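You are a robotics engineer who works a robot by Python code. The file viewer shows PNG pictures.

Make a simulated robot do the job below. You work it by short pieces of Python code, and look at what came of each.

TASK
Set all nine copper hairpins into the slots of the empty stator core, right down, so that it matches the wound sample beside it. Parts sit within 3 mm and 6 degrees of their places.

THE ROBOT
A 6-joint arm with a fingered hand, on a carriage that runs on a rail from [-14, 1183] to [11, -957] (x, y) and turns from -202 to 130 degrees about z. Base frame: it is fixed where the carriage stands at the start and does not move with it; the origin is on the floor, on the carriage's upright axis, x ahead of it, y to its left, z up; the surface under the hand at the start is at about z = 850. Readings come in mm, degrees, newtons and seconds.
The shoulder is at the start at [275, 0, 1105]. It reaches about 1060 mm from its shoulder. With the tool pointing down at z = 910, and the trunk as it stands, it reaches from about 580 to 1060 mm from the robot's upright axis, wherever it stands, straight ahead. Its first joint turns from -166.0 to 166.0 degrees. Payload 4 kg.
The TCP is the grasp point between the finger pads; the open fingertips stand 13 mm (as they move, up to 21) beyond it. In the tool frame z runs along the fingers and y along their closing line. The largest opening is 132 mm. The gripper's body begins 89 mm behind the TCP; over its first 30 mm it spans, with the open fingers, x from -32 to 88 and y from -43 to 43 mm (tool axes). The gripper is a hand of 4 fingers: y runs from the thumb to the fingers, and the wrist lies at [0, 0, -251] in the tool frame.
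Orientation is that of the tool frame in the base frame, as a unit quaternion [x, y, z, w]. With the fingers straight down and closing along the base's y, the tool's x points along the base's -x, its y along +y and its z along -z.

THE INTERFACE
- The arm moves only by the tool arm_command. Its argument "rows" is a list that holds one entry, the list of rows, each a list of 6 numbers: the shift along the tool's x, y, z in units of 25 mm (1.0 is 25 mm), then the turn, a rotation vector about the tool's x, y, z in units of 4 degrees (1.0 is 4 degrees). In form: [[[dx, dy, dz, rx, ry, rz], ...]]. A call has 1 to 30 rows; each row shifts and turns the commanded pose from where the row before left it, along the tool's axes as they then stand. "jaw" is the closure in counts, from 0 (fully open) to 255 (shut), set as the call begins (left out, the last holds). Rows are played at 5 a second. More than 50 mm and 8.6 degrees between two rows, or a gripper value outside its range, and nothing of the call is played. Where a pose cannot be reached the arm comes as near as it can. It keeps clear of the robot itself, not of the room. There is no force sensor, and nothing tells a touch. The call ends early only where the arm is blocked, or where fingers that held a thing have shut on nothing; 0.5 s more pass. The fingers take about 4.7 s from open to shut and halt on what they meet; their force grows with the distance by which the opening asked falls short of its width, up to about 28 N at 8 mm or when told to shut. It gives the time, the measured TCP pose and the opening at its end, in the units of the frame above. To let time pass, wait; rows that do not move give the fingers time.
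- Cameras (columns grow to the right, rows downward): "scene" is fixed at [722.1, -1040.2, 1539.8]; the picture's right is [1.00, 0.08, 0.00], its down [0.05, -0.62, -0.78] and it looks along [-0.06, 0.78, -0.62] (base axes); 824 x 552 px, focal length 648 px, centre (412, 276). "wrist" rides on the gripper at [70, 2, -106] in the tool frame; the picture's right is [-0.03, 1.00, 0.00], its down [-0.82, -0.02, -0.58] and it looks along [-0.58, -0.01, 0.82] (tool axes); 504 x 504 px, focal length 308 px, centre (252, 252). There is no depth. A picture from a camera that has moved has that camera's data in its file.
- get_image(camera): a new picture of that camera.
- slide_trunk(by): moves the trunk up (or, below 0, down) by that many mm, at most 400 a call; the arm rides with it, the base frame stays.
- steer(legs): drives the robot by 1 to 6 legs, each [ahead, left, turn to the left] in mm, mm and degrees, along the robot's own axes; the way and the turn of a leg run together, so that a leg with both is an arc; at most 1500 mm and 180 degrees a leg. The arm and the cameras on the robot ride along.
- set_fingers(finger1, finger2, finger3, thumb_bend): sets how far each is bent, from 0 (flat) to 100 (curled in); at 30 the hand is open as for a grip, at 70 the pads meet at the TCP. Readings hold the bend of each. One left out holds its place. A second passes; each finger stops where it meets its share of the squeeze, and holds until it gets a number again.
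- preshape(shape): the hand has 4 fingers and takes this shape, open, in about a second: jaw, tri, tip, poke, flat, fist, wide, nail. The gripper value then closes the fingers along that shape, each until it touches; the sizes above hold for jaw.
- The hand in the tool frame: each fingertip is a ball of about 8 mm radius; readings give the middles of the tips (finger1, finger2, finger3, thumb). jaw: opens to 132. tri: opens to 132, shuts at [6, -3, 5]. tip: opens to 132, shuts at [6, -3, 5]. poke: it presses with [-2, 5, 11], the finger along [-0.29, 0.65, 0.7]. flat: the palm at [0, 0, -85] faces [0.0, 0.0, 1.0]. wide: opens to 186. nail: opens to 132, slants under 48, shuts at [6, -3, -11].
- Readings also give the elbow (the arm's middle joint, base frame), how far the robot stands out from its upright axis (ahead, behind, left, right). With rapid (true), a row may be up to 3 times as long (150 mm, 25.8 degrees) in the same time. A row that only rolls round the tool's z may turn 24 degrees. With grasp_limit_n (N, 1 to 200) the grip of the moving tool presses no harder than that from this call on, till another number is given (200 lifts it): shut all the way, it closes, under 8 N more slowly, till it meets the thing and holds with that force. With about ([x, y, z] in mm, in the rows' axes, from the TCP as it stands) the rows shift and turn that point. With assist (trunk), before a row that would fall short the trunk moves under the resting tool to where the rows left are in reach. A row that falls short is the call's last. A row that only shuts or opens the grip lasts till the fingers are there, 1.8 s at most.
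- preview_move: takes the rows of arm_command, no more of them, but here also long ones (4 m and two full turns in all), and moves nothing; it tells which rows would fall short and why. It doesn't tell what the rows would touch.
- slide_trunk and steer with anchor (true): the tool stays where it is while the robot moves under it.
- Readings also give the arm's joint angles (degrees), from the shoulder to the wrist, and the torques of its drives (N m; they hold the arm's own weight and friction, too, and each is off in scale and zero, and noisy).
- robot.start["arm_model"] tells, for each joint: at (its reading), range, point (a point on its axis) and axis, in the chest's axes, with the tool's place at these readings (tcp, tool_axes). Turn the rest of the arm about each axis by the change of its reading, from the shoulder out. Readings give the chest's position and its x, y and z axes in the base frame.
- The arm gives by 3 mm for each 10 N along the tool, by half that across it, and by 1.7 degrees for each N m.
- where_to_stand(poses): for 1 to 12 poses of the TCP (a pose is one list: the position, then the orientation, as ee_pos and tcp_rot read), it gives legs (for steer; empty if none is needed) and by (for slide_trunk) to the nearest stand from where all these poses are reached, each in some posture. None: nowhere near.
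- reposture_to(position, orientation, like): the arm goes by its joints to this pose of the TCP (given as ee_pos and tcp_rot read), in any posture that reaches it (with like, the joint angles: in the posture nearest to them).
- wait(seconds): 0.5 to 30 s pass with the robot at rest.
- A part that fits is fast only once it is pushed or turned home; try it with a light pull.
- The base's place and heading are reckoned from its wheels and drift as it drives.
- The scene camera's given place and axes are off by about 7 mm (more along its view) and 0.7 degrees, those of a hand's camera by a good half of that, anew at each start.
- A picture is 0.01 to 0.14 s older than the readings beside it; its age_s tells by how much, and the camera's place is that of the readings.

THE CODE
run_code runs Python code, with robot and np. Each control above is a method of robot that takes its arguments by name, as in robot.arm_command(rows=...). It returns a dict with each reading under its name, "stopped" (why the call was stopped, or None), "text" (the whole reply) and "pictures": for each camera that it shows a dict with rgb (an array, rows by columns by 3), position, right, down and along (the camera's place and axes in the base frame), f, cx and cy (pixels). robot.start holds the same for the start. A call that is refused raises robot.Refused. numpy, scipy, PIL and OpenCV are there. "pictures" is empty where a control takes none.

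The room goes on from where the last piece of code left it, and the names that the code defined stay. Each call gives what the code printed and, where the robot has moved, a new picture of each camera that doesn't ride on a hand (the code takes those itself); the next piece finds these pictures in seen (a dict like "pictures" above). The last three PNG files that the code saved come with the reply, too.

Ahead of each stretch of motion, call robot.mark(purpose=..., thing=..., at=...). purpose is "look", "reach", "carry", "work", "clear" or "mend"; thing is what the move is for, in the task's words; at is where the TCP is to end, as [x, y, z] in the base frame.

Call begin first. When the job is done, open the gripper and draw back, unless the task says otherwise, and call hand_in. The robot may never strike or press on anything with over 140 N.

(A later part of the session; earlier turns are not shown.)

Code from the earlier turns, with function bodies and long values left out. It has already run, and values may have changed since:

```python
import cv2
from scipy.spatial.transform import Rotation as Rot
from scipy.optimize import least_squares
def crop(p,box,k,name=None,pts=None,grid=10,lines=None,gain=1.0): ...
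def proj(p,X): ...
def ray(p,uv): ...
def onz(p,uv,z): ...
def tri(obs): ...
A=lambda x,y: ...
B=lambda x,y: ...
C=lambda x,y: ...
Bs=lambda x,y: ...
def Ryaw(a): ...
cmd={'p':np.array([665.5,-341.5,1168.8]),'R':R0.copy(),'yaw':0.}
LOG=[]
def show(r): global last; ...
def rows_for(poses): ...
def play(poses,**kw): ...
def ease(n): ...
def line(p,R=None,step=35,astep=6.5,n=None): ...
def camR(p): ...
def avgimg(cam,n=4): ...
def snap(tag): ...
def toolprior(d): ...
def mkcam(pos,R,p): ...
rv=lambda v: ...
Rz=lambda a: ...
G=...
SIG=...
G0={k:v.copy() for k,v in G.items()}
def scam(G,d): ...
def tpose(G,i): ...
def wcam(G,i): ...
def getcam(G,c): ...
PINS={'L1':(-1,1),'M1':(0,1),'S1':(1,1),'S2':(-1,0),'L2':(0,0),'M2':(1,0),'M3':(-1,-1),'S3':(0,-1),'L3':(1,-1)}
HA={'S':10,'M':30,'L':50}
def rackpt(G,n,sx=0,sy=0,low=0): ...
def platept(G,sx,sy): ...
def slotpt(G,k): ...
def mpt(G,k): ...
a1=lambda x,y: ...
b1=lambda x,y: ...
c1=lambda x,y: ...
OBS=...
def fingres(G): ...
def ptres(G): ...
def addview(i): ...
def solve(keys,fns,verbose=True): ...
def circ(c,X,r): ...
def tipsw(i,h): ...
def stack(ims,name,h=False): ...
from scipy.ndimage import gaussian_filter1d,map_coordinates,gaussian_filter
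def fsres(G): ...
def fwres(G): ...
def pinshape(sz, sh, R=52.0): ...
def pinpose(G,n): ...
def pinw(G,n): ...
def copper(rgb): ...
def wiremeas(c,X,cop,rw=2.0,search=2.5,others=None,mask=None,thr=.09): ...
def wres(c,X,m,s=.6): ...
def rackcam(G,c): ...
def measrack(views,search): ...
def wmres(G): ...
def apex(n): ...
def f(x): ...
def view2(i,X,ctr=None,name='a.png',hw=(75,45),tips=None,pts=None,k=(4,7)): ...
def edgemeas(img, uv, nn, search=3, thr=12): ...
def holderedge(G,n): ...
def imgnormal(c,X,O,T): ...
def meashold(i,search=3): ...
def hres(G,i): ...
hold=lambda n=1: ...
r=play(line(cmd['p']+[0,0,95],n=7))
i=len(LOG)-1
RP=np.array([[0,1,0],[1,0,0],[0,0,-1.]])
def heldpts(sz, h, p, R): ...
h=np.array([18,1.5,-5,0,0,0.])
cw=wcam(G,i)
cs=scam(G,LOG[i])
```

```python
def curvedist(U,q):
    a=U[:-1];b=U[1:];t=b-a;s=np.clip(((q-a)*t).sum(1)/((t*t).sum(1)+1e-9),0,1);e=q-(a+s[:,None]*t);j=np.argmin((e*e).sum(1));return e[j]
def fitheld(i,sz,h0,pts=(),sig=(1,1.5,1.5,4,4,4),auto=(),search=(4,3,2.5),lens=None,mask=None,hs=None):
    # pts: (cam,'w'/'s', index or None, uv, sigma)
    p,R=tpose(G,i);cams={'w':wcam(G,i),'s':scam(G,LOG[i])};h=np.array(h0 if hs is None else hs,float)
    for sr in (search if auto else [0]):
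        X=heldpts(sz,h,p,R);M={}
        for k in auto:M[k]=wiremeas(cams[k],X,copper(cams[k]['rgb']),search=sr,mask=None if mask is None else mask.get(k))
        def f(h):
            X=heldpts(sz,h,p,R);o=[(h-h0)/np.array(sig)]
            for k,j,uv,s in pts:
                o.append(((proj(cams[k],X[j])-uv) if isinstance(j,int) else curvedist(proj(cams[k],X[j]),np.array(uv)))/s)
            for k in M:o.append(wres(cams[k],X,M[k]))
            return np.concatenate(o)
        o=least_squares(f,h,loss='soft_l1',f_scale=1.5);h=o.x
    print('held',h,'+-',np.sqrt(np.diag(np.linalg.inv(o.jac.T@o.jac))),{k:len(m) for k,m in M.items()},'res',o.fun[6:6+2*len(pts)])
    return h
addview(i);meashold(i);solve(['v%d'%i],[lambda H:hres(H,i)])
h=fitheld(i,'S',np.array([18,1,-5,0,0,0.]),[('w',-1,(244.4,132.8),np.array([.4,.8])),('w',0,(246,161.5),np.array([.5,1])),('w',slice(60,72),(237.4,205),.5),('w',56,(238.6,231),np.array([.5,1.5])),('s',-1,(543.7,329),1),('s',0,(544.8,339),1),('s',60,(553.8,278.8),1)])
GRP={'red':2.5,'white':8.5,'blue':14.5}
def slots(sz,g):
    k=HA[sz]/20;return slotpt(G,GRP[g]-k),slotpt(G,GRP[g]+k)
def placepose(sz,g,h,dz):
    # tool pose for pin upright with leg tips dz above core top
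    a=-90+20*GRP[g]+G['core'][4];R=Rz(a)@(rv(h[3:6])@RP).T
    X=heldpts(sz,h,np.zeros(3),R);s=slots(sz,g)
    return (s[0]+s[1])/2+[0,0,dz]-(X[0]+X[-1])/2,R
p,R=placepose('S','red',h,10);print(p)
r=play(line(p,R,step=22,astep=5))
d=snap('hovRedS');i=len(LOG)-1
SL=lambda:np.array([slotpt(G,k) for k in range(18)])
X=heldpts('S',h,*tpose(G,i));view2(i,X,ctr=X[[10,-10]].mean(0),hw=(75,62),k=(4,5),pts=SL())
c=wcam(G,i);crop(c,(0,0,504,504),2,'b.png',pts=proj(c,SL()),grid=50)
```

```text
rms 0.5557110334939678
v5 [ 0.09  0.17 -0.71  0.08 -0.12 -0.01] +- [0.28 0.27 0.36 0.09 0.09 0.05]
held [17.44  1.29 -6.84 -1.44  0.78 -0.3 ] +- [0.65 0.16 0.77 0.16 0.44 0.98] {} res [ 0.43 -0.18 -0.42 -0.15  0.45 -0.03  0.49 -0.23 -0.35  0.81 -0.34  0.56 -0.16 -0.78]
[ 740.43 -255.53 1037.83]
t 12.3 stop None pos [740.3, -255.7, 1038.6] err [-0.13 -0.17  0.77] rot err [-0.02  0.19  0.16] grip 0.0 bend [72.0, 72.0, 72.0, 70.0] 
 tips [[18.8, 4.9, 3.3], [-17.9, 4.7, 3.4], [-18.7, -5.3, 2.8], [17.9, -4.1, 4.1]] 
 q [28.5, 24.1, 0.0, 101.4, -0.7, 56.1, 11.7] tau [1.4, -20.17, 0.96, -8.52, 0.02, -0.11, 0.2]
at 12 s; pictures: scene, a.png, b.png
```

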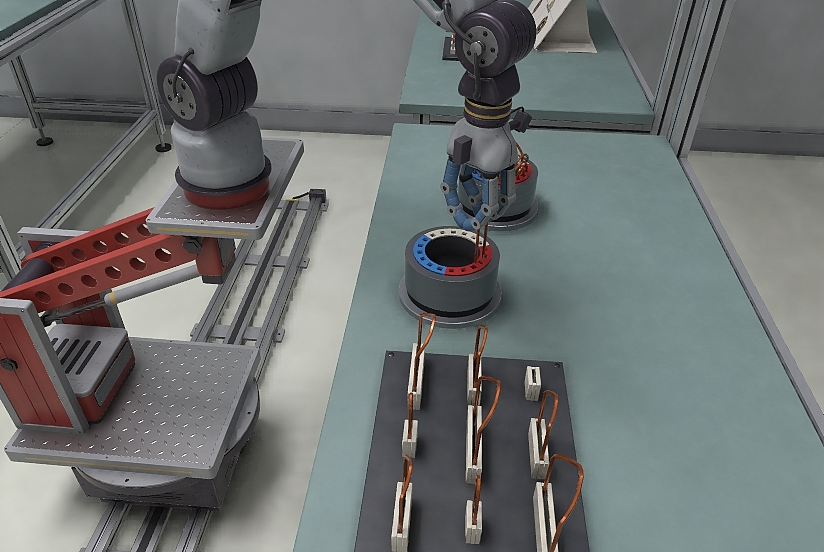

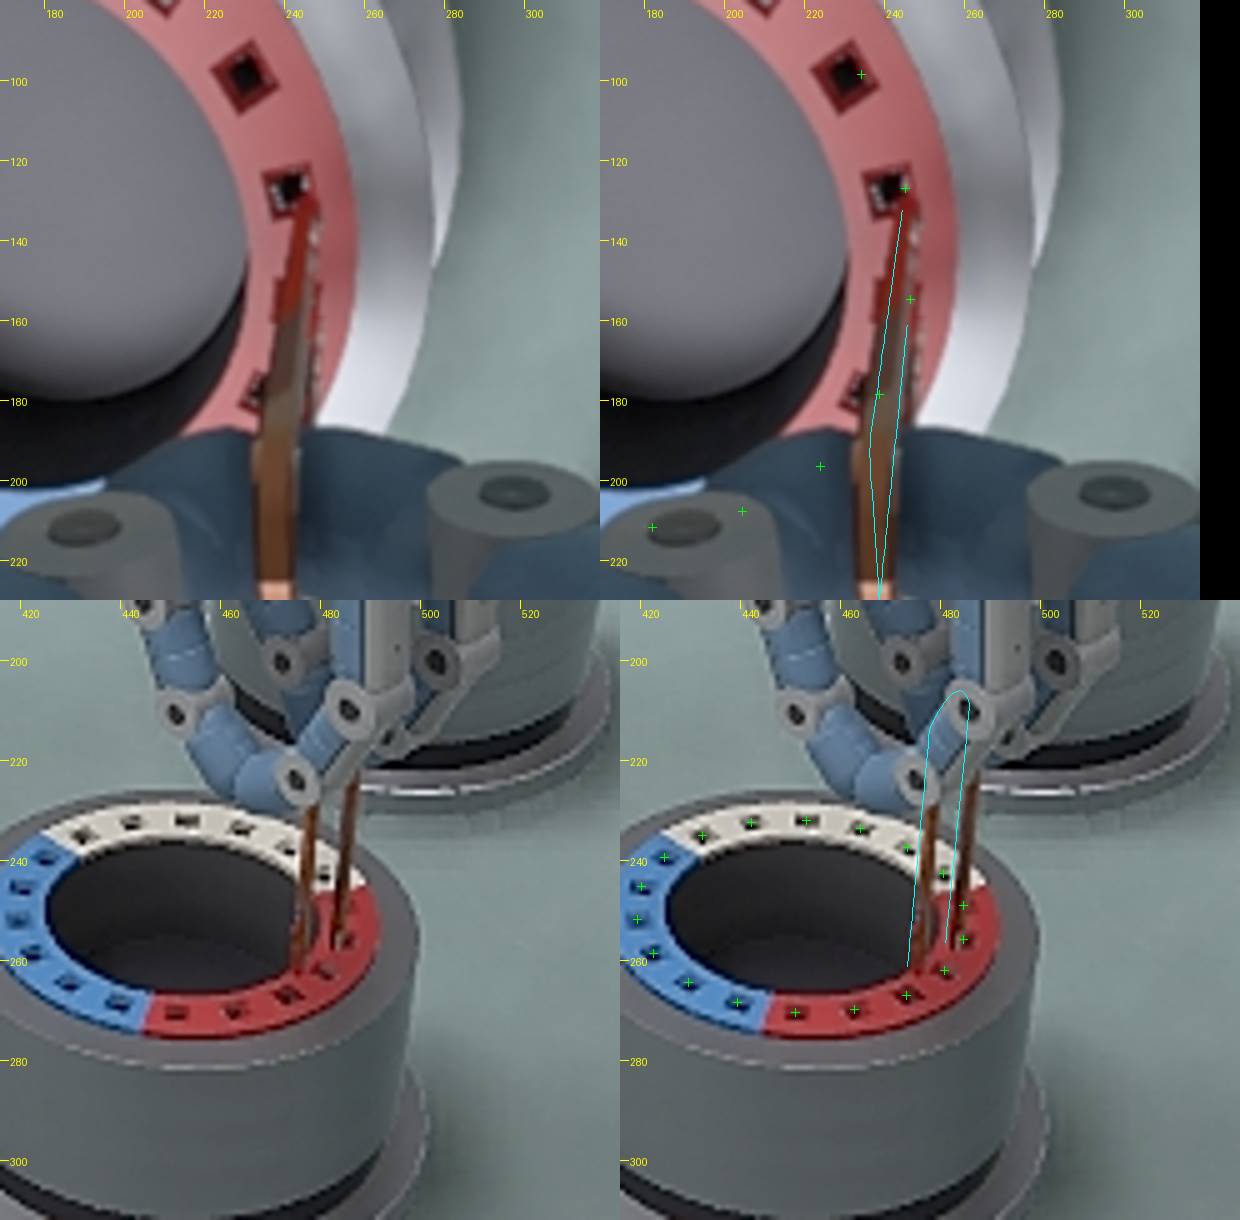

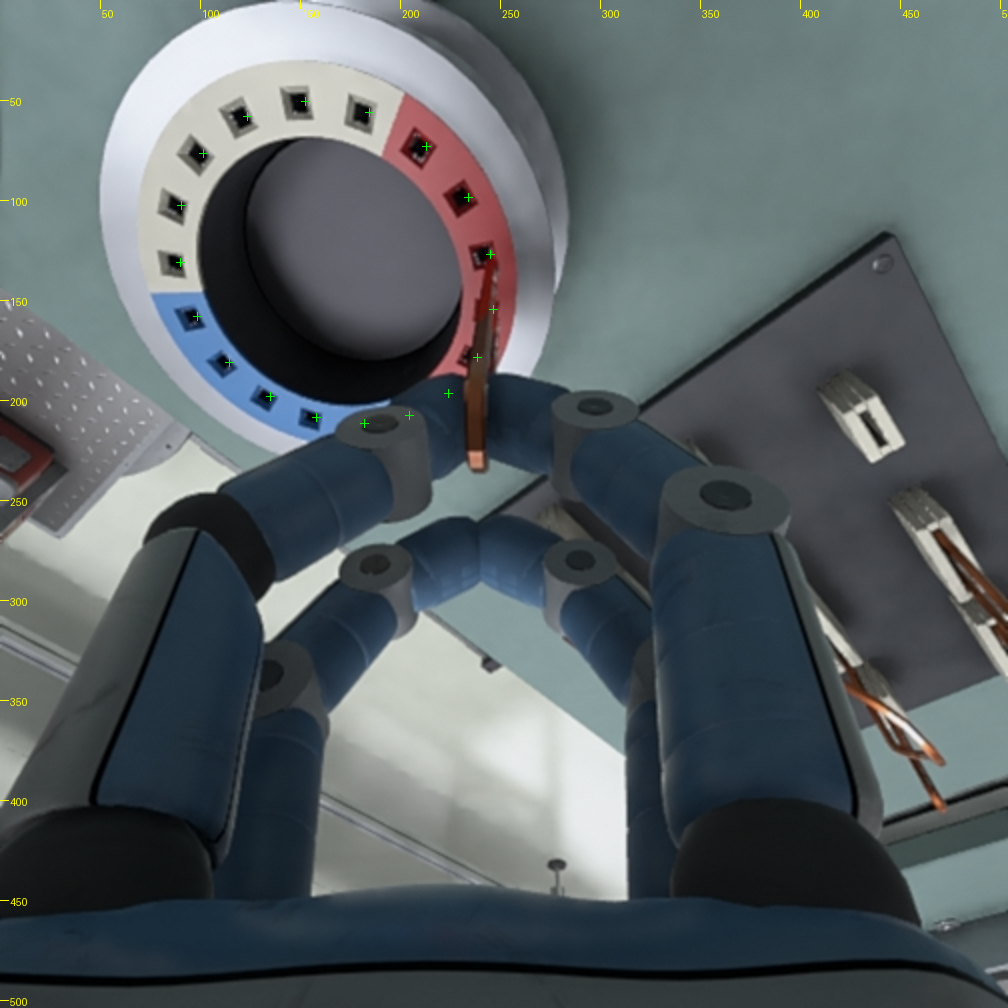

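```python
G['cg']=np.array([4.,4.,43.]);G0['cg']=G['cg'].copy();SIG['cg']=np.array([1,1,2.])
def coreedge(G):
    X=[];O=[];T=[];c=G['core'];g=G['cg']
    for k in range(18):
        a=np.radians(-90+20*k+c[4]);er=np.array([np.cos(a),np.sin(a),0]);et=np.array([-np.sin(a),np.cos(a),0]);s=c[:3]+c[3]*er
        for o,t,w in((er,et,g[0]),(-er,et,g[0]),(et,er,g[1]),(-et,er,g[1])):
            for u in(-1.5,1.5):X.append(s+o*w+t*u);O.append(-o);T.append(t)
    for a in np.radians(np.arange(5,360,10)):
        er=np.array([np.cos(a),np.sin(a),0]);X.append(c[:3]+g[2]*er);O.append(-er);T.append(np.array([-np.sin(a),np.cos(a),0]))
    return np.array(X),np.array(O),np.array(T)
CM={}
def fingermask():
    m=np.zeros((504,504),np.uint8);cv2.fillPoly(m,[np.array([[30,504],[65,250],[100,238],[165,205],[195,196],[222,183],[255,183],[280,191],[315,193],[375,236],[400,255],[450,504]])],1);return m
FM=fingermask()
def meascore(i,search,avoid=None,fm=True):
    c=wcam(G,i);img=c['rgb'].astype(float).max(-1)*.5+c['rgb'].astype(float).mean(-1)*.5
    m=edgemeas(img,*imgnormal(c,*coreedge(G)),search,thr=9)
    if fm:m=m[FM[m[:,2].astype(int),m[:,1].astype(int)]==0]
    if avoid is not None:
        U=proj(c,avoid);rr=2.6*c['f']/((avoid-c['position'])@c['along'])+3
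        m=m[np.array([np.min(np.linalg.norm(U-q,axis=1)-rr)>0 for q in m[:,1:3]])]
    CM[i]=m
def cres(G,i): return wres(wcam(G,i),coreedge(G)[0],CM[i],.6)
def addview(i):
    k='v%d'%i
    if k not in G:G[k]=np.zeros(6);G0[k]=np.zeros(6)
    SIG[k]=np.array([.7,.7,.7,.15,.15,.15])
for j in (0,2,3,5,6):addview(j)
def coarse(i,avoid=None):
    c=wcam(G,i);img=gaussian_filter(c['rgb'].astype(float).max(-1),2.5)-gaussian_filter(c['rgb'].astype(float).max(-1),5);best=None
    for dx in np.arange(-5,5.1,.5):
        for dy in np.arange(-5,5.1,.5):
            U=proj(c,SL()-[dx,dy,1])-.5;ok=(U>3).all(1)&(U<500).all(1);U=U[ok];U=U[FM[U[:,1].astype(int),U[:,0].astype(int)]==0]
            v=map_coordinates(img,[U[:,1],U[:,0]],order=1).mean()
            if best is None or v<best[0]:best=(v,dx,dy)
    G['v%d'%i]=G['v%d'%i]+[best[1],best[2],0,0,0,0];print('coarse',best)
coarse(6)
for sr in (3,2):
    meascore(6,sr,heldpts('S',h,*tpose(G,6)));solve(['v6','cg'],[lambda H:cres(H,6)])
meascore(0,2,fm=False)
for j in (0,2,6):meashold(j,4 if j==6 else 2.5)
OBS.append((6,('p',1,1),np.array([446.3,117.8]),1.))
CV=[0,6];HV=[0,2,3,5,6]
allres=lambda:[ptres,fsres,fwres,lambda H:np.concatenate([cres(H,j) for j in CV]),lambda H:np.concatenate([hres(H,j) for j in HV])]
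gk=lambda:[k for k in G if k not in PINS and k[:2]!='sh']
solve(gk(),allres())
c=wcam(G,6);crop(c,(50,10,280,230),5,'a.png',pts=np.r_[CM[6][:,1:3],proj(c,SL())],grid=20)
stack([crop(c,(220,115,265,240),9,gain=1.3),crop(scam(G,LOG[6]),(460,210,500,280),14,gain=1.3)],'b.png',True)
```

```text
coarse (np.float64(-57.17750530287854), np.float64(2.5), np.float64(-1.0))
rms 0.9907567107654625
v6 [ 2.36 -0.89 -0.13 -0.18 -0.09 -0.05] +- [0.25 0.28 0.35 0.15 0.13 0.07]
cg [ 3.69  3.77 43.73] +- [0.06 0.06 0.09]
rms 0.8936579240259825
v6 [ 2.28 -0.91 -0.23 -0.18 -0.09 -0.04] +- [0.24 0.28 0.35 0.15 0.13 0.06]
cg [ 3.7   3.8  43.72] +- [0.06 0.06 0.09]
rms 0.6252069156061518
sc [-6.81 -0.93 -0.01  0.46 -0.75  0.79] +- [2.25 1.91 2.18 0.11 0.1  0.17]
wm [ 7.1   4.91 -5.21 -0.48  0.22 -0.17] +- [0.42 0.38 0.46 0.08 0.09 0.17]
rack [ 755.74 -528.11  891.61    0.6    79.87  107.78    8.56    8.01   31.06] +- [0.53 0.63 0.85 0.17 0.21 0.29 0.04 0.07 0.39]
plate [-129.52  129.1  -167.25  169.16] +- [0.6  0.46 1.29 0.5 ]
core [ 712.27 -209.13  940.1    51.97    0.67] +- [0.73 0.61 0.83 0.14 0.17]
v0 [-0.18 -0.34  0.06  0.08 -0.09  0.03] +- [0.59 0.55 0.49 0.1  0.11 0.08]
v2 [-0.39  0.12  0.54  0.07  0.09 -0.  ] +- [0.44 0.42 0.44 0.1  0.1  0.08]
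v3 [-0.29  0.62  0.63 -0.01  0.06  0.01] +- [0.43 0.42 0.49 0.1  0.11 0.08]
v5 [-0.14  0.2  -0.53  0.08 -0.02 -0.04] +- [0.46 0.46 0.49 0.12 0.12 0.08]
cg [ 3.65  3.69 43.61] +- [0.05 0.05 0.14]
v6 [ 1.65 -0.6  -0.73 -0.05 -0.05  0.05] +- [0.7  0.53 0.45 0.1  0.12 0.08]
at 12 s; pictures: a.png, b.png
```

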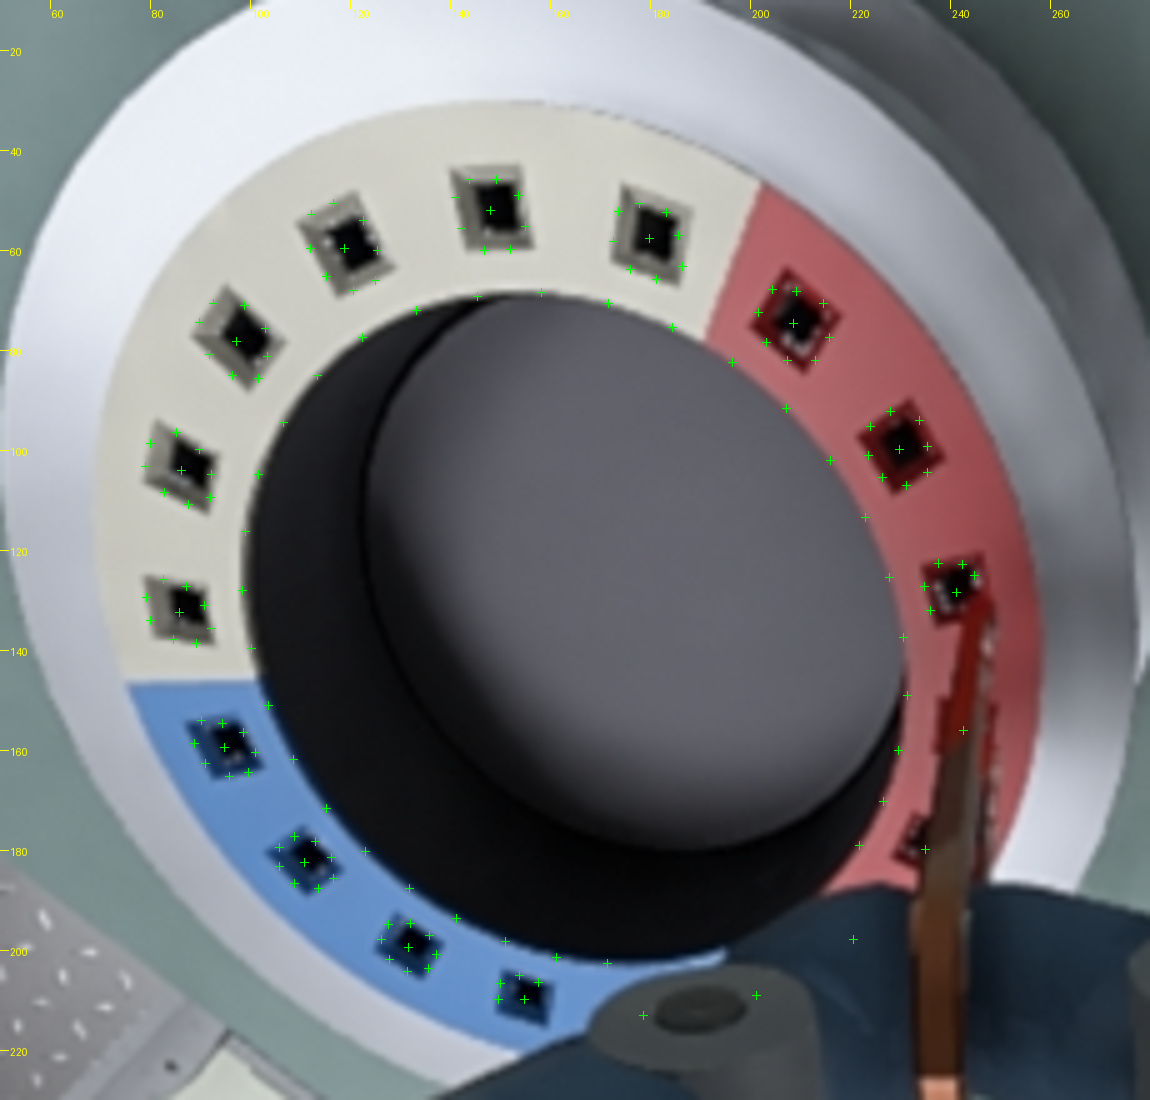

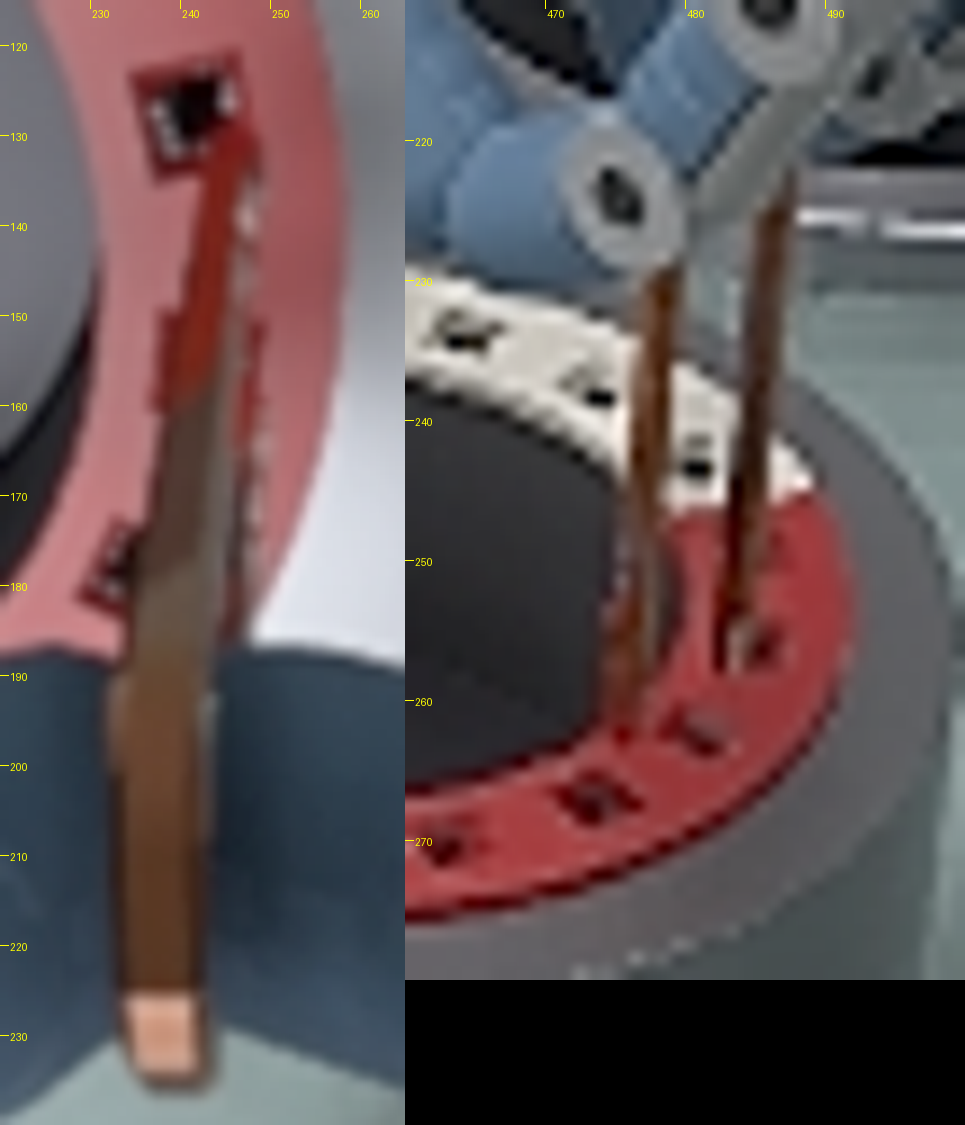

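```python
def edgemeas(img,uv,nn,search=3,thr=12,clip=0):
    s=np.linspace(-search,search,int(search*8)+1);out=[];H,W=img.shape
    for i in range(len(uv)):
        if not(search+2<uv[i,0]<W-search-2 and search+2<uv[i,1]<H-search-2):continue
        q=uv[i]+s[:,None]*nn[i]-.5
        v=map_coordinates(img,[q[:,1],q[:,0]],order=1)
        if clip:v=np.clip(v,clip*v[:3].mean(),v[:3].mean())
        g=-gaussian_filter1d(v,2.5,order=1,mode='nearest')/(s[1]-s[0]);j=np.argmax(g)
        if j<2 or j>len(s)-3 or g[j]<thr:continue
        w=np.clip(g-g[j]*.6,0,None);w[np.abs(s-s[j])>1.5]=0
        out.append((i,*(uv[i]+nn[i]*(w@s)/w.sum()),*nn[i],1,g[j]))
    return np.array(out).reshape(-1,7)
def meascore(i,search,avoid=None,fm=True):
    c=wcam(G,i);img=c['rgb'].astype(float).max(-1)*.5+c['rgb'].astype(float).mean(-1)*.5
    m=edgemeas(img,*imgnormal(c,*coreedge(G)),search,thr=7,clip=.75)
    if fm:m=m[FM[m[:,2].astype(int),m[:,1].astype(int)]==0]
    if avoid is not None:
        U=proj(c,avoid);rr=2.6*c['f']/((avoid-c['position'])@c['along'])+3
        m=m[np.array([np.min(np.linalg.norm(U-q,axis=1)-rr)>0 for q in m[:,1:3]])]
    CM[i]=m
G['cg']=np.array([4.2,4.2,44])
for it in range(2):
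    meascore(6,2.5,heldpts('S',h,*tpose(G,6)));meascore(0,2,fm=False);solve(gk(),allres(),it==1)
h=fitheld(6,'S',np.array([18,1,-6,-1.5,.5,0.]),[('w',-1,(245.7,131.7),np.array([.4,.8])),('w',0,(247,160.5),np.array([.5,2])),('w',slice(60,72),(237.7,205),.5),('w',56,(238.4,231),np.array([.5,1.5])),('s',-1,(483.1,257.2),1),('s',0,(475.5,262.2),1),('s',slice(0,55),(477.8,233),.5),('s',slice(65,121),(486.1,228),.5)])
def report(i,sz,g,h):
    X=heldpts(sz,h,*tpose(G,i));s=slots(sz,g);a=Rz(-90+20*GRP[g]+G['core'][4])
    print('tips-slots (radial,tang,up):',a.T@(X[0]-s[0]),a.T@(X[-1]-s[1]),'rot',Rot.from_matrix(a.T@tpose(G,i)[1]@rv(h[3:6])@RP).as_rotvec(degrees=True))
report(6,'S','red',h)
c=wcam(G,6);crop(c,(50,10,280,230),5,'a.png',pts=np.r_[CM[6][:,1:3],proj(c,SL())],grid=20)
```

```text
rms 0.5142024965400193
sc [-6.73 -1.41  0.05  0.48 -0.74  0.78] +- [2.22 1.91 2.18 0.11 0.1  0.16]
wm [ 6.95  4.91 -5.27 -0.48  0.26 -0.17] +- [0.42 0.38 0.46 0.08 0.09 0.16]
rack [ 755.71 -528.2   891.45    0.6    79.9   107.82    8.56    8.     31.05] +- [0.53 0.63 0.84 0.16 0.21 0.29 0.04 0.07 0.39]
plate [-129.58  129.17 -167.24  169.22] +- [0.6  0.46 1.29 0.5 ]
core [ 712.26 -209.18  940.14   52.02    0.66] +- [0.71 0.61 0.82 0.14 0.17]
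v0 [-0.15 -0.26  0.05  0.07 -0.09  0.03] +- [0.58 0.54 0.48 0.1  0.11 0.08]
v2 [-0.37  0.13  0.49  0.05  0.09 -0.01] +- [0.43 0.43 0.44 0.1  0.1  0.08]
v3 [-0.28  0.64  0.57 -0.04  0.06  0.  ] +- [0.42 0.42 0.49 0.1  0.11 0.08]
v5 [-0.13  0.17 -0.55  0.06 -0.02 -0.04] +- [0.46 0.46 0.49 0.11 0.12 0.08]
cg [ 4.29  4.3  44.19] +- [0.04 0.05 0.14]
v6 [ 1.42 -0.69 -0.57  0.   -0.11  0.06] +- [0.68 0.53 0.43 0.1  0.12 0.08]
held [17.77  1.2  -6.61 -1.95  1.23  0.34] +- [0.63 0.16 0.81 0.17 0.47 1.  ] {} res [ 0.48  0.06 -0.68 -0.03  0.54 -0.03  0.59 -0.41  0.23  0.04  0.1   0.01 -0.17 -0.01  0.46  0.04]
tips-slots (radial,tang,up): [ 2.92  0.56 10.53] [ 3.14  0.55 10.66] rot [ 0.41 -0.54 -0.71]
at 12 s; pictures: a.png
```

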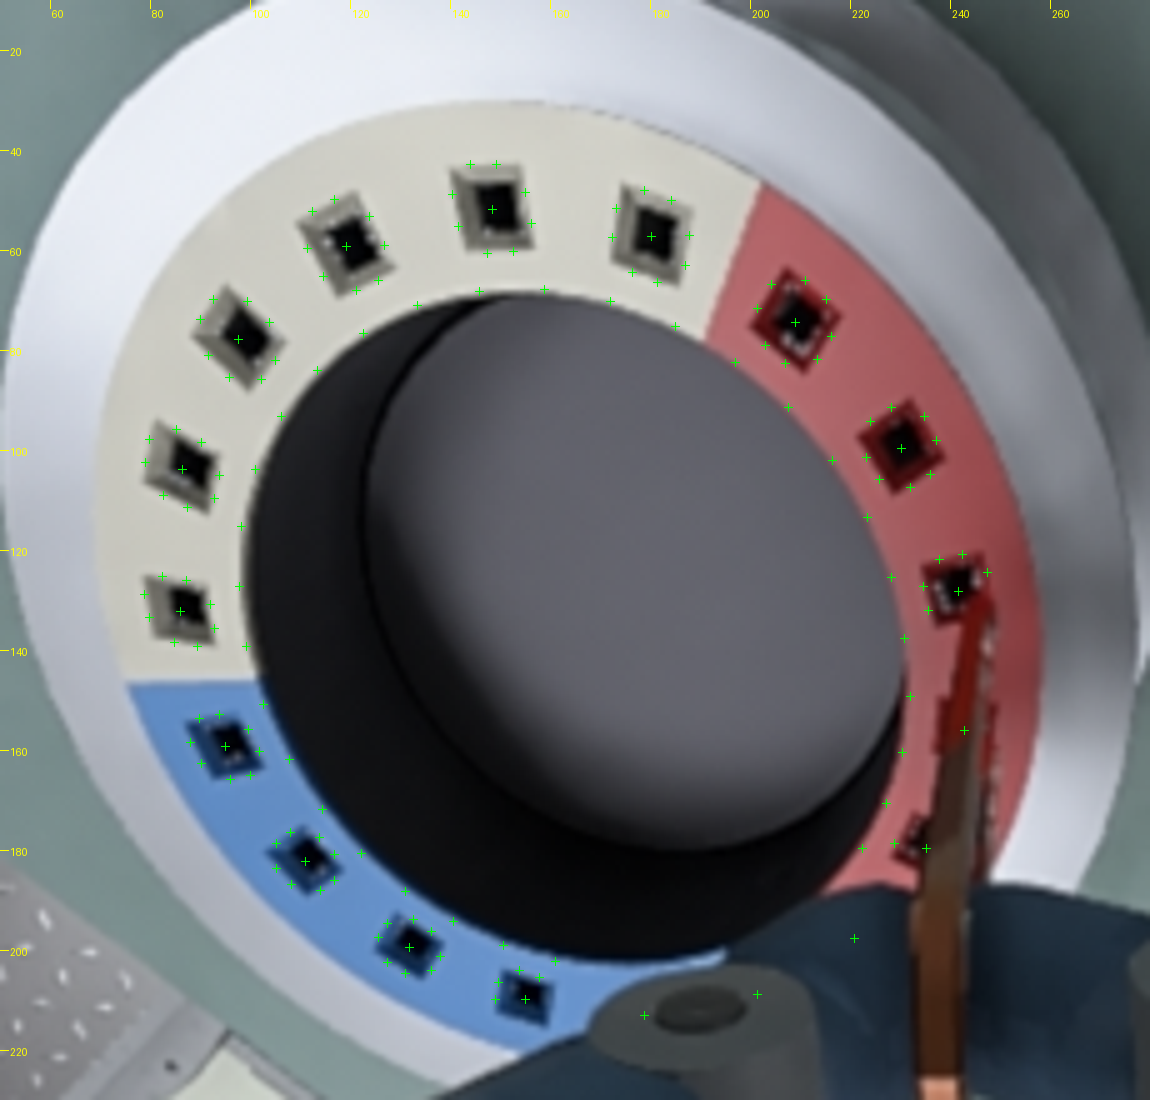

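```python
def Rg_(g): return Rz(-90+20*GRP[g]+G['core'][4])
def corefit(i,sz,h,co=True):
    addview(i);SIG['v%d'%i]=np.array([1.5,1.5,1.,.15,.15,.15])
    if co:coarse(i)
    for sr in (3,2.5):
        meascore(i,sr,np.concatenate([heldpts(sz,h,*tpose(G,i))]+[placed(s,g) for s,g in DONE]));solve(['v%d'%i],[lambda H:cres(H,i)],False)
    print('view',i,G['v%d'%i],'n',len(CM[i]),'rms px',round(.6*np.sqrt(np.mean(cres(G,i)**2)),2),'true-cmd',tpose(G,i)[0]-LOG[i]['cp'])
DONE=[]
HT={'S':17.3,'M':32.1,'L':46.6}
def placed(sz,g,up=0):
    X=pinshape(sz,G['sh'+sz]);s=slots(sz,g);X=(s[0]+s[1])/2+(X-[0,0,X[60,2]-HT[sz]-up])@Rg_(g).T
    return X[X[:,2]>G['core'][2]]
r=play(line(cmd['p']+Rg_('red')@[-3,-.55,-8],n=3))
d=snap('hovRedS2');i=len(LOG)-1;corefit(i,'S',h);report(i,'S','red',h)
X=heldpts('S',h,*tpose(G,i));view2(i,X,ctr=X[[10,-10]].mean(0),hw=(43,30),k=(7,10),pts=SL())
```

```text
t 13.3 stop None pos [738.4, -252.2, 1029.4] err [ 0.64  1.85 -0.43] rot err [-0.02  0.19  0.16] grip 0.0 bend [72.0, 72.0, 72.0, 70.0] 
 tips [[18.8, 4.9, 3.3], [-17.9, 4.7, 3.4], [-18.7, -5.3, 2.8], [17.9, -4.1, 4.1]] 
 q [28.3, 24.5, 0.0, 102.4, -0.8, 54.8, 11.9] tau [1.64, -20.62, 1.04, -8.22, 0.11, -0.18, 0.21]
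coarse (np.float64(-60.549278764047706), np.float64(-0.5), np.float64(-1.0))
view 7 [ 0.69 -1.25  2.03 -0.02  0.03  0.01] n 122 rms px 0.19 true-cmd [1.68 0.1  1.07]
tips-slots (radial,tang,up): [-0.57  0.91  3.08] [-0.34  0.9   3.16] rot [ 0.26 -0.4  -0.76]
at 13 s; pictures: scene, a.png
```

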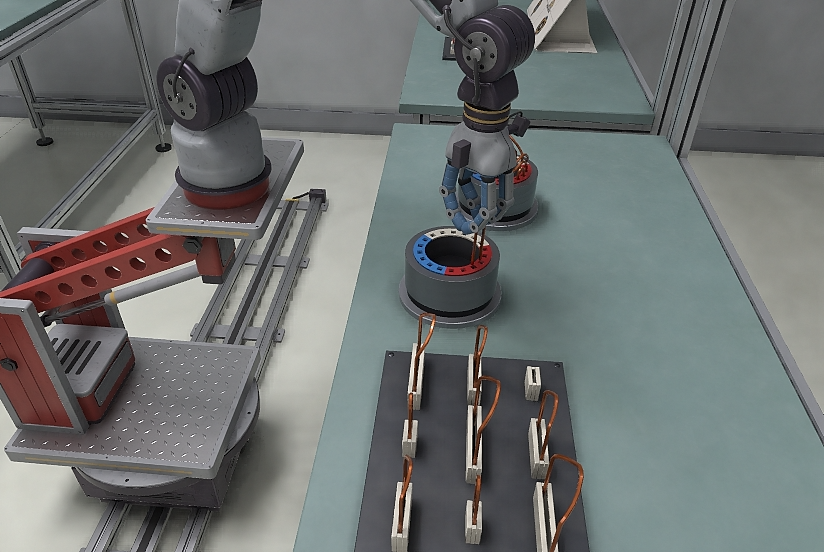

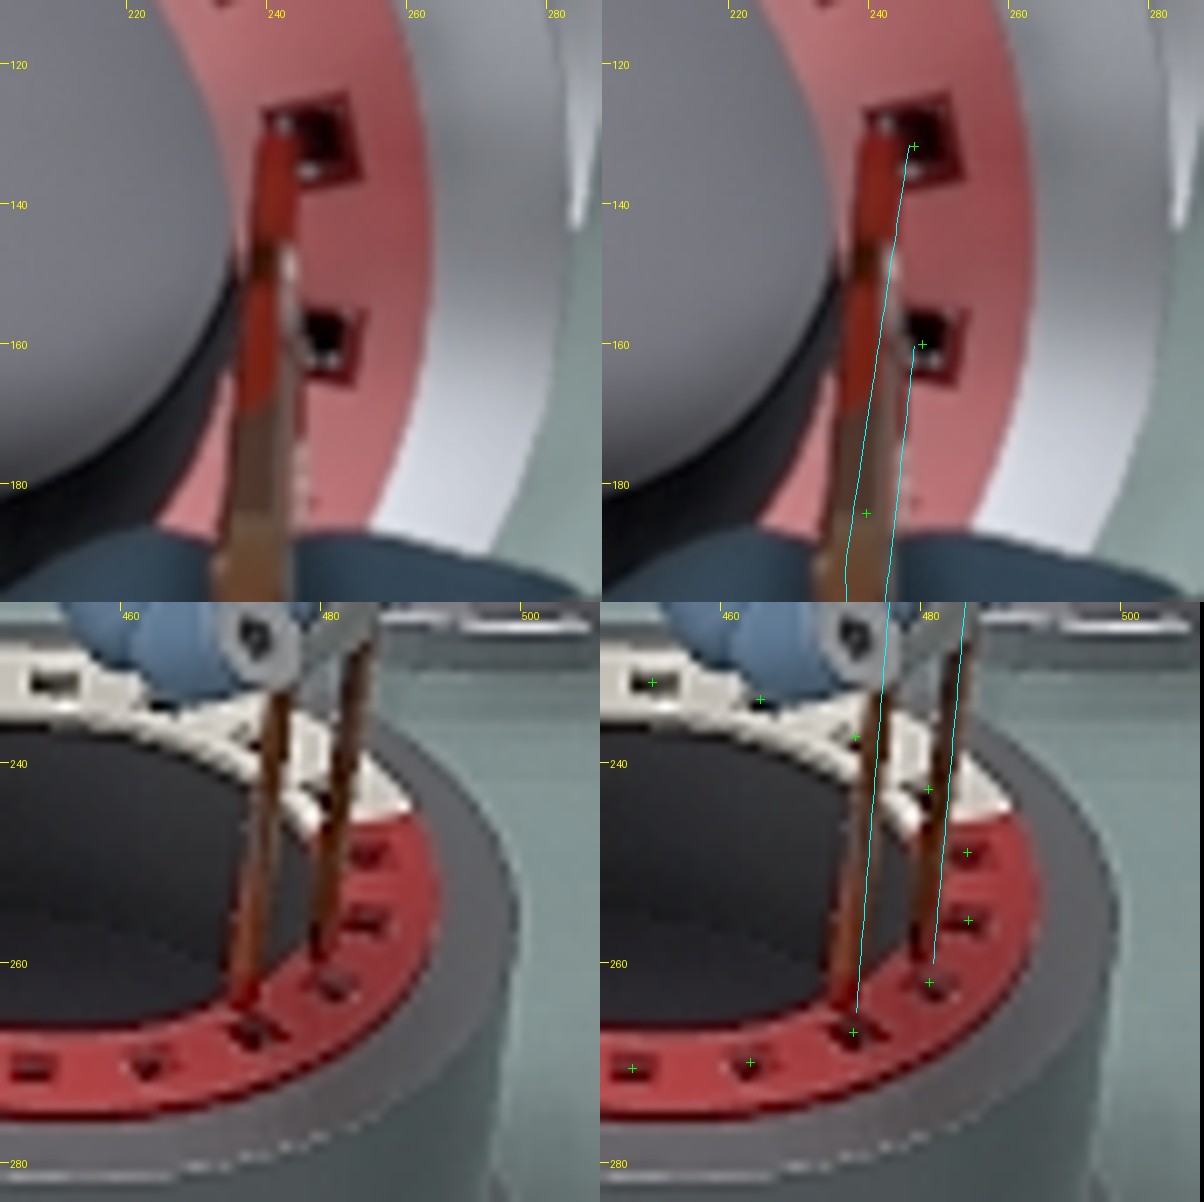

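```python
ims=[]
for k in range(2):
    ims.append(crop(robot.get_image(camera='wrist')['pictures']['wrist'],(222,115,262,245),6,gain=1.3))
for k in range(3):
    r=robot.wait(seconds=0.5);print(r['time'],r['fingertips'])
    ims.append(crop(robot.get_image(camera='wrist')['pictures']['wrist'],(222,115,262,245),6,gain=1.3))
stack(ims,'a.png',True)
```

```text
13.8 [[18.8, 4.9, 3.3], [-17.9, 4.7, 3.4], [-18.7, -5.3, 2.8], [17.9, -4.1, 4.1]]
14.3 [[18.8, 4.9, 3.3], [-17.9, 4.7, 3.4], [-18.7, -5.3, 2.8], [17.9, -4.1, 4.1]]
14.8 [[18.8, 4.9, 3.3], [-17.9, 4.7, 3.4], [-18.7, -5.3, 2.8], [17.9, -4.1, 4.1]]
at 15 s; pictures: scene, a.png
```

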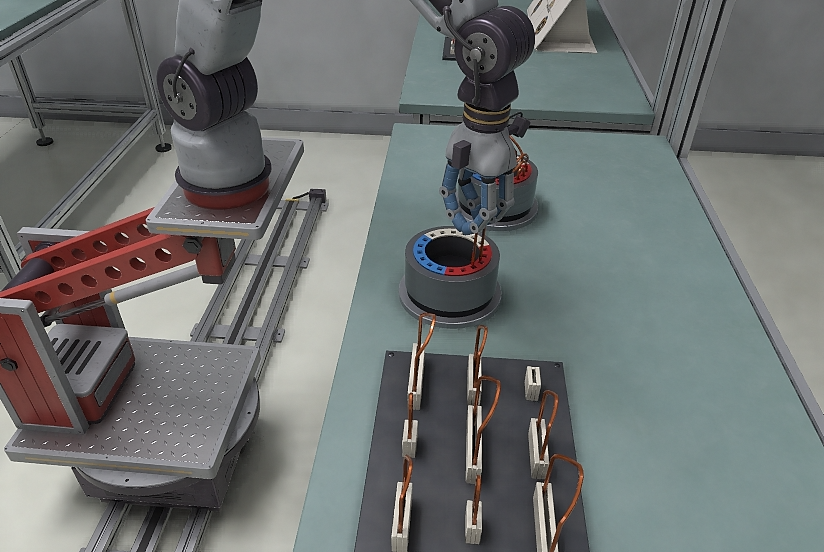

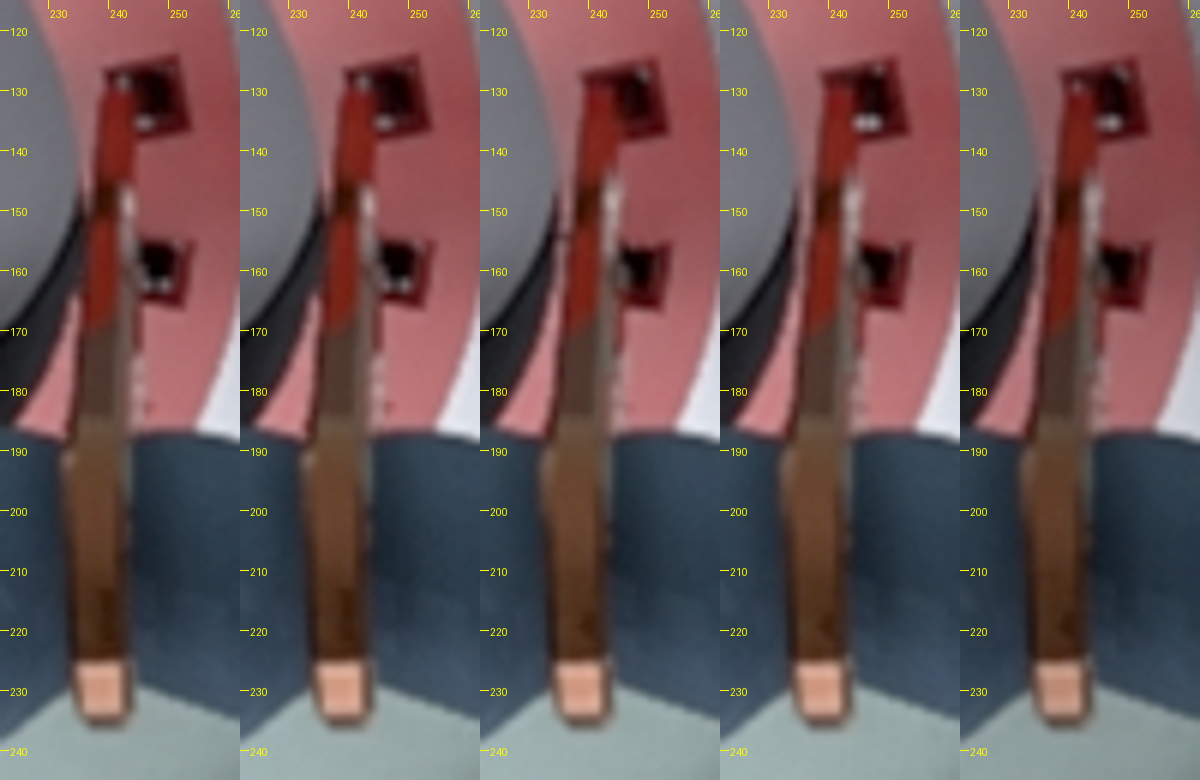

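```python
ims=[]
for t in (0.75,0.62,0.75):
    r=robot.wait(seconds=t);p=robot.get_image(camera='wrist')['pictures']['wrist'];print(r['time'],p['age_s'])
    ims.append(crop(p,(222,115,262,245),8,gain=1.3))
stack(ims,'a.png',True)
```

```text
15.6 0.084
16.2 0.087
17.0 0.09
at 17 s; pictures: scene, a.png
```

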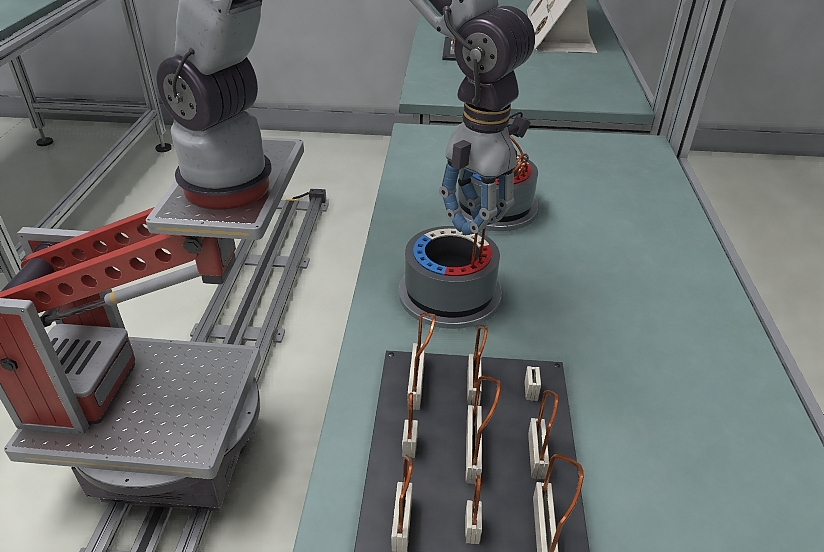

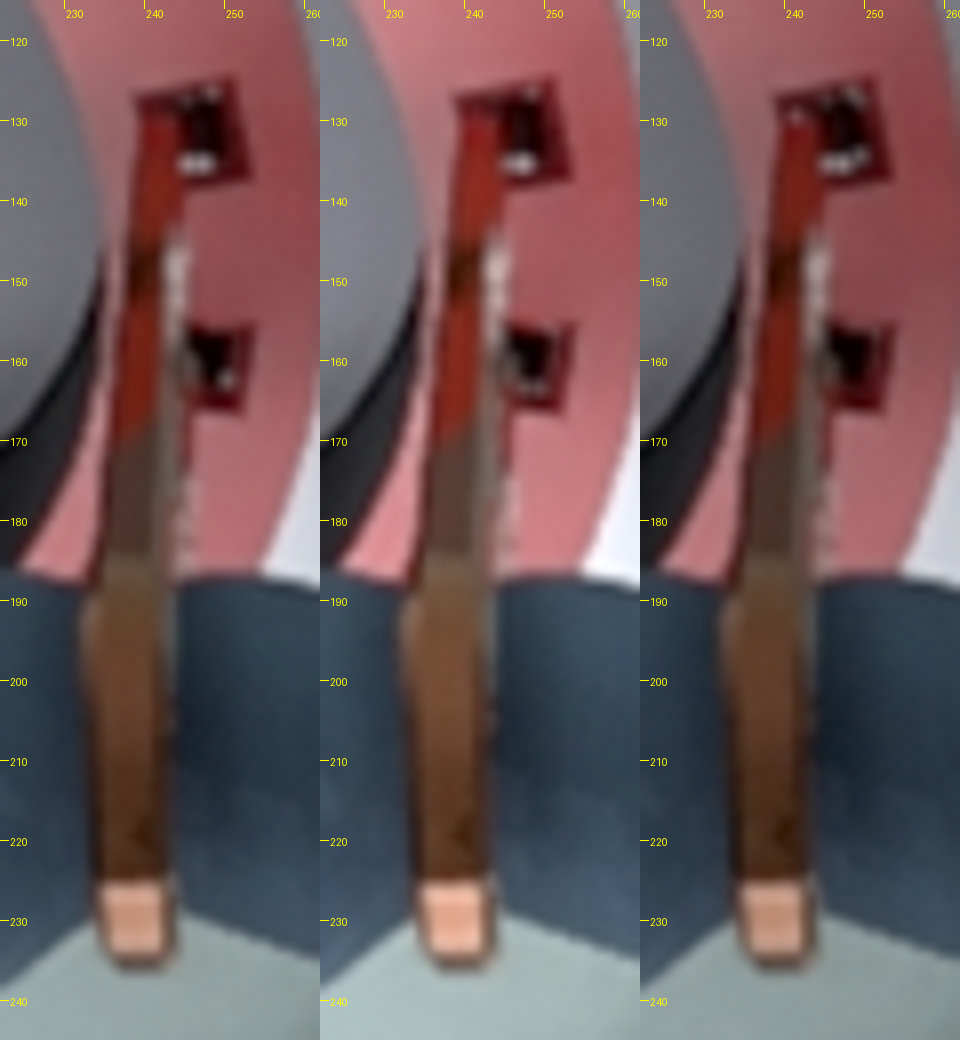

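```python
d=snap('hovRedS3');i=len(LOG)-1;corefit(i,'S',h)
def fitS(i,tip,far,crown=237.7,extra=[]):
    return fitheld(i,'S',np.array([17.8,1.2,-6.6,0,1,0.]),[('w',-1,tip,np.array([.4,.8])),('w',0,(far,tip[1]+29),np.array([.5,3])),('w',slice(60,72),(crown,205),.5),('w',56,(crown+.7,231),np.array([.5,1.5]))]+extra,sig=(.5,1,.5,4,4,4))
h=fitS(i,(242.2,131.2),243.7);report(i,'S','red',h)
def tiperr(i,sz,g,h):
    X=heldpts(sz,h,*tpose(G,i));s=slots(sz,g);return (X[0]+X[-1]-s[0]-s[1])/2
e=tiperr(i,'S','red',h)
ps=line(cmd['p']-e+[0,0,2.5],n=5);r=play(ps+[ps[-1]]*4)
d=snap('hovRedS4');i=len(LOG)-1;corefit(i,'S',h);report(i,'S','red',h)
X=heldpts('S',h,*tpose(G,i));view2(i,X,ctr=X[[10,-10]].mean(0),hw=(43,30),k=(7,10),pts=SL())
```

```text
coarse (np.float64(-61.88416564832586), np.float64(0.0), np.float64(-1.0))
view 8 [ 0.9  -1.35  1.19 -0.03  0.03  0.03] n 119 rms px 0.17 true-cmd [ 1.9  -0.01  0.23]
held [17.74  1.27 -6.65 -0.6   1.46  0.25] +- [0.43 0.16 0.48 0.17 0.4  1.05] {} res [ 0.47  0.05 -0.64 -0.09  0.64 -0.05  0.65 -0.37]
tips-slots (radial,tang,up): [-2.45  1.35  2.26] [-2.24  1.34  2.42] rot [ 0.5   0.93 -0.67]
t 18.8 stop None pos [741.5, -255.9, 1029.8] err [ 2.77  0.67 -0.19] rot err [-0.02  0.19  0.16] grip 0.0 bend [72.0, 72.0, 72.0, 70.0] 
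 tips [[18.8, 4.9, 3.3], [-17.9, 4.7, 3.4], [-18.7, -5.3, 2.8], [17.9, -4.1, 4.1]] 
 q [28.5, 24.6, 0.0, 102.2, -0.8, 54.9, 11.7] tau [1.67, -20.68, 0.99, -8.13, 0.11, -0.1, 0.18]
coarse (np.float64(-59.02195018590669), np.float64(-1.5), np.float64(0.5))
view 9 [-0.48  0.42  1.11  0.03  0.05 -0.06] n 126 rms px 0.17 true-cmd [1.07 0.48 0.92]
tips-slots (radial,tang,up): [-1.07 -0.16  3.1 ] [-0.84 -0.17  3.26] rot [ 0.49  0.95 -0.72]
at 19 s; pictures: scene, a.png
```

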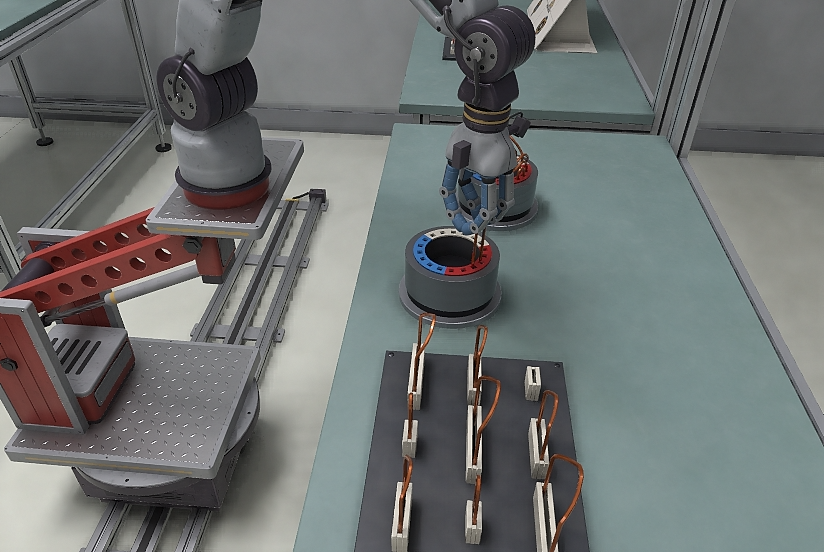

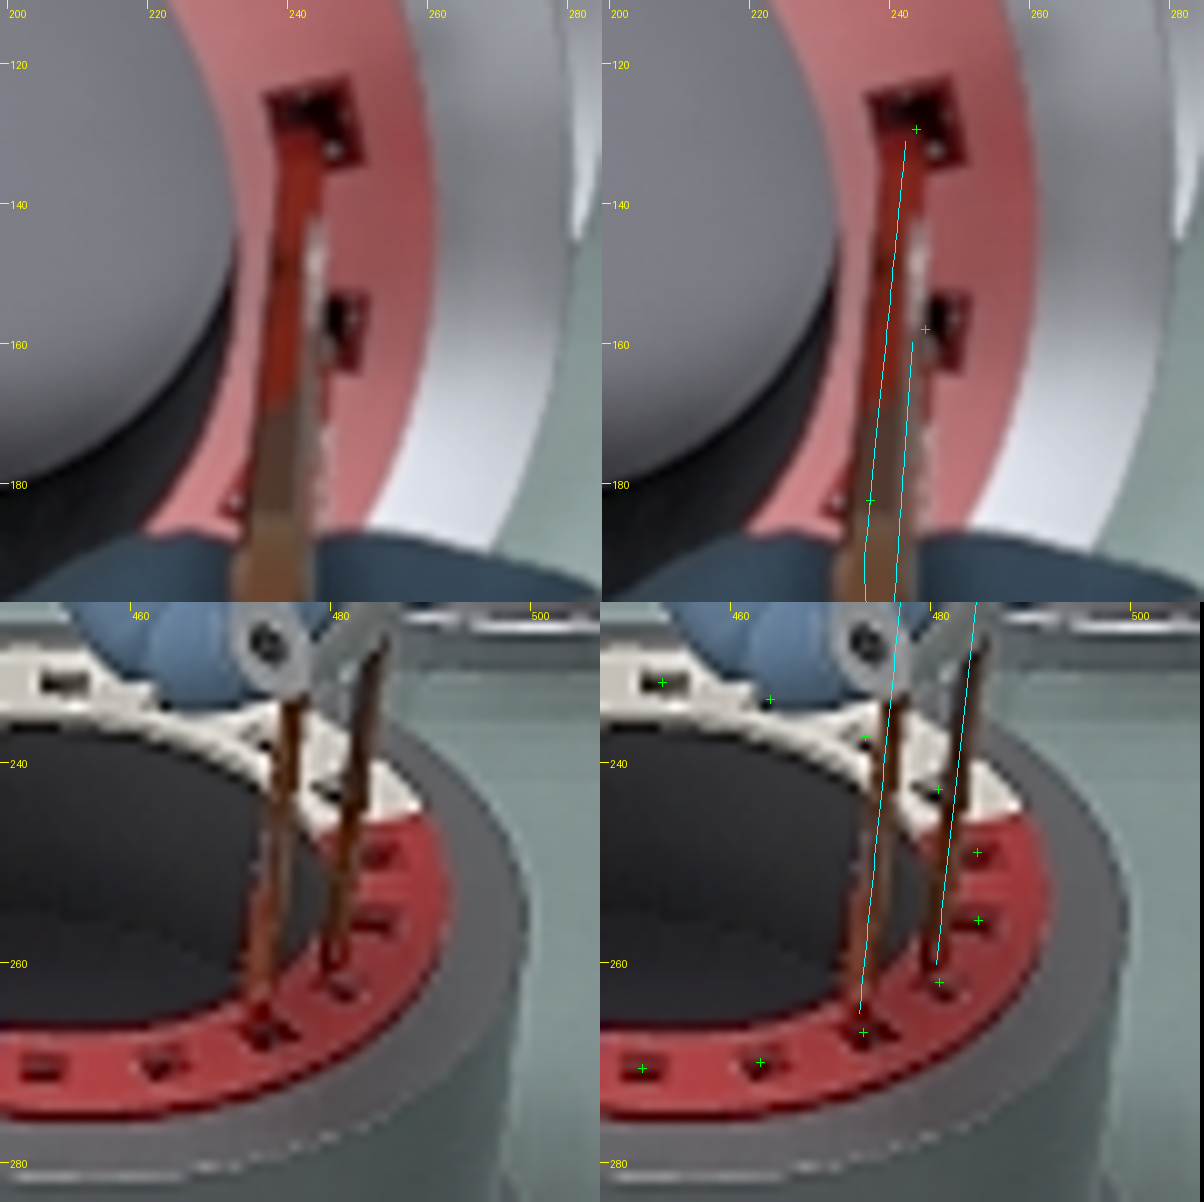

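```python
def rel(g,offs,R=None): 
    p0=cmd['p'].copy();return [(p0+Rg_(g)@np.array(o,float),(cmd['R'] if R is None else R).copy()) for o in offs]
r=play(rel('red',[[.4,.1,-1],[.8,.2,-2.5],[.9,.2,-4.5],[.9,.2,-7],[.8,.2,-10],[.6,.2,-14],[.4,.2,-18]]))
d=snap('inRedS');i=len(LOG)-1;corefit(i,'S',h);report(i,'S','red',h)
X=heldpts('S',h,*tpose(G,i));view2(i,X,ctr=X[[35,-35]].mean(0),hw=(75,40),k=(4,7),pts=SL())
```

```text
t 20.6 stop None pos [740.0, -256.5, 1011.2] err [ 0.84  0.17 -0.79] rot err [-0.02  0.19  0.16] grip 0.0 bend [72.0, 72.0, 72.0, 70.0] 
 tips [[18.8, 4.9, 3.3], [-17.9, 4.7, 3.4], [-18.7, -5.3, 2.8], [17.9, -4.1, 4.1]] 
 q [28.7, 26.0, 0.0, 103.1, -0.8, 52.6, 11.6] tau [1.49, -20.73, 0.82, -7.85, 0.09, -0.16, 0.22]
coarse (np.float64(-57.46690043379479), np.float64(-1.0), np.float64(-1.0))
view 10 [ 0.25 -1.09  1.09 -0.    0.02 -0.01] n 118 rms px 0.18 true-cmd [ 0.51 -1.31  0.83]
tips-slots (radial,tang,up): [ -0.04  -1.66 -14.98] [  0.18  -1.67 -14.82] rot [ 0.51  0.99 -0.69]
at 21 s; pictures: scene, a.png
```

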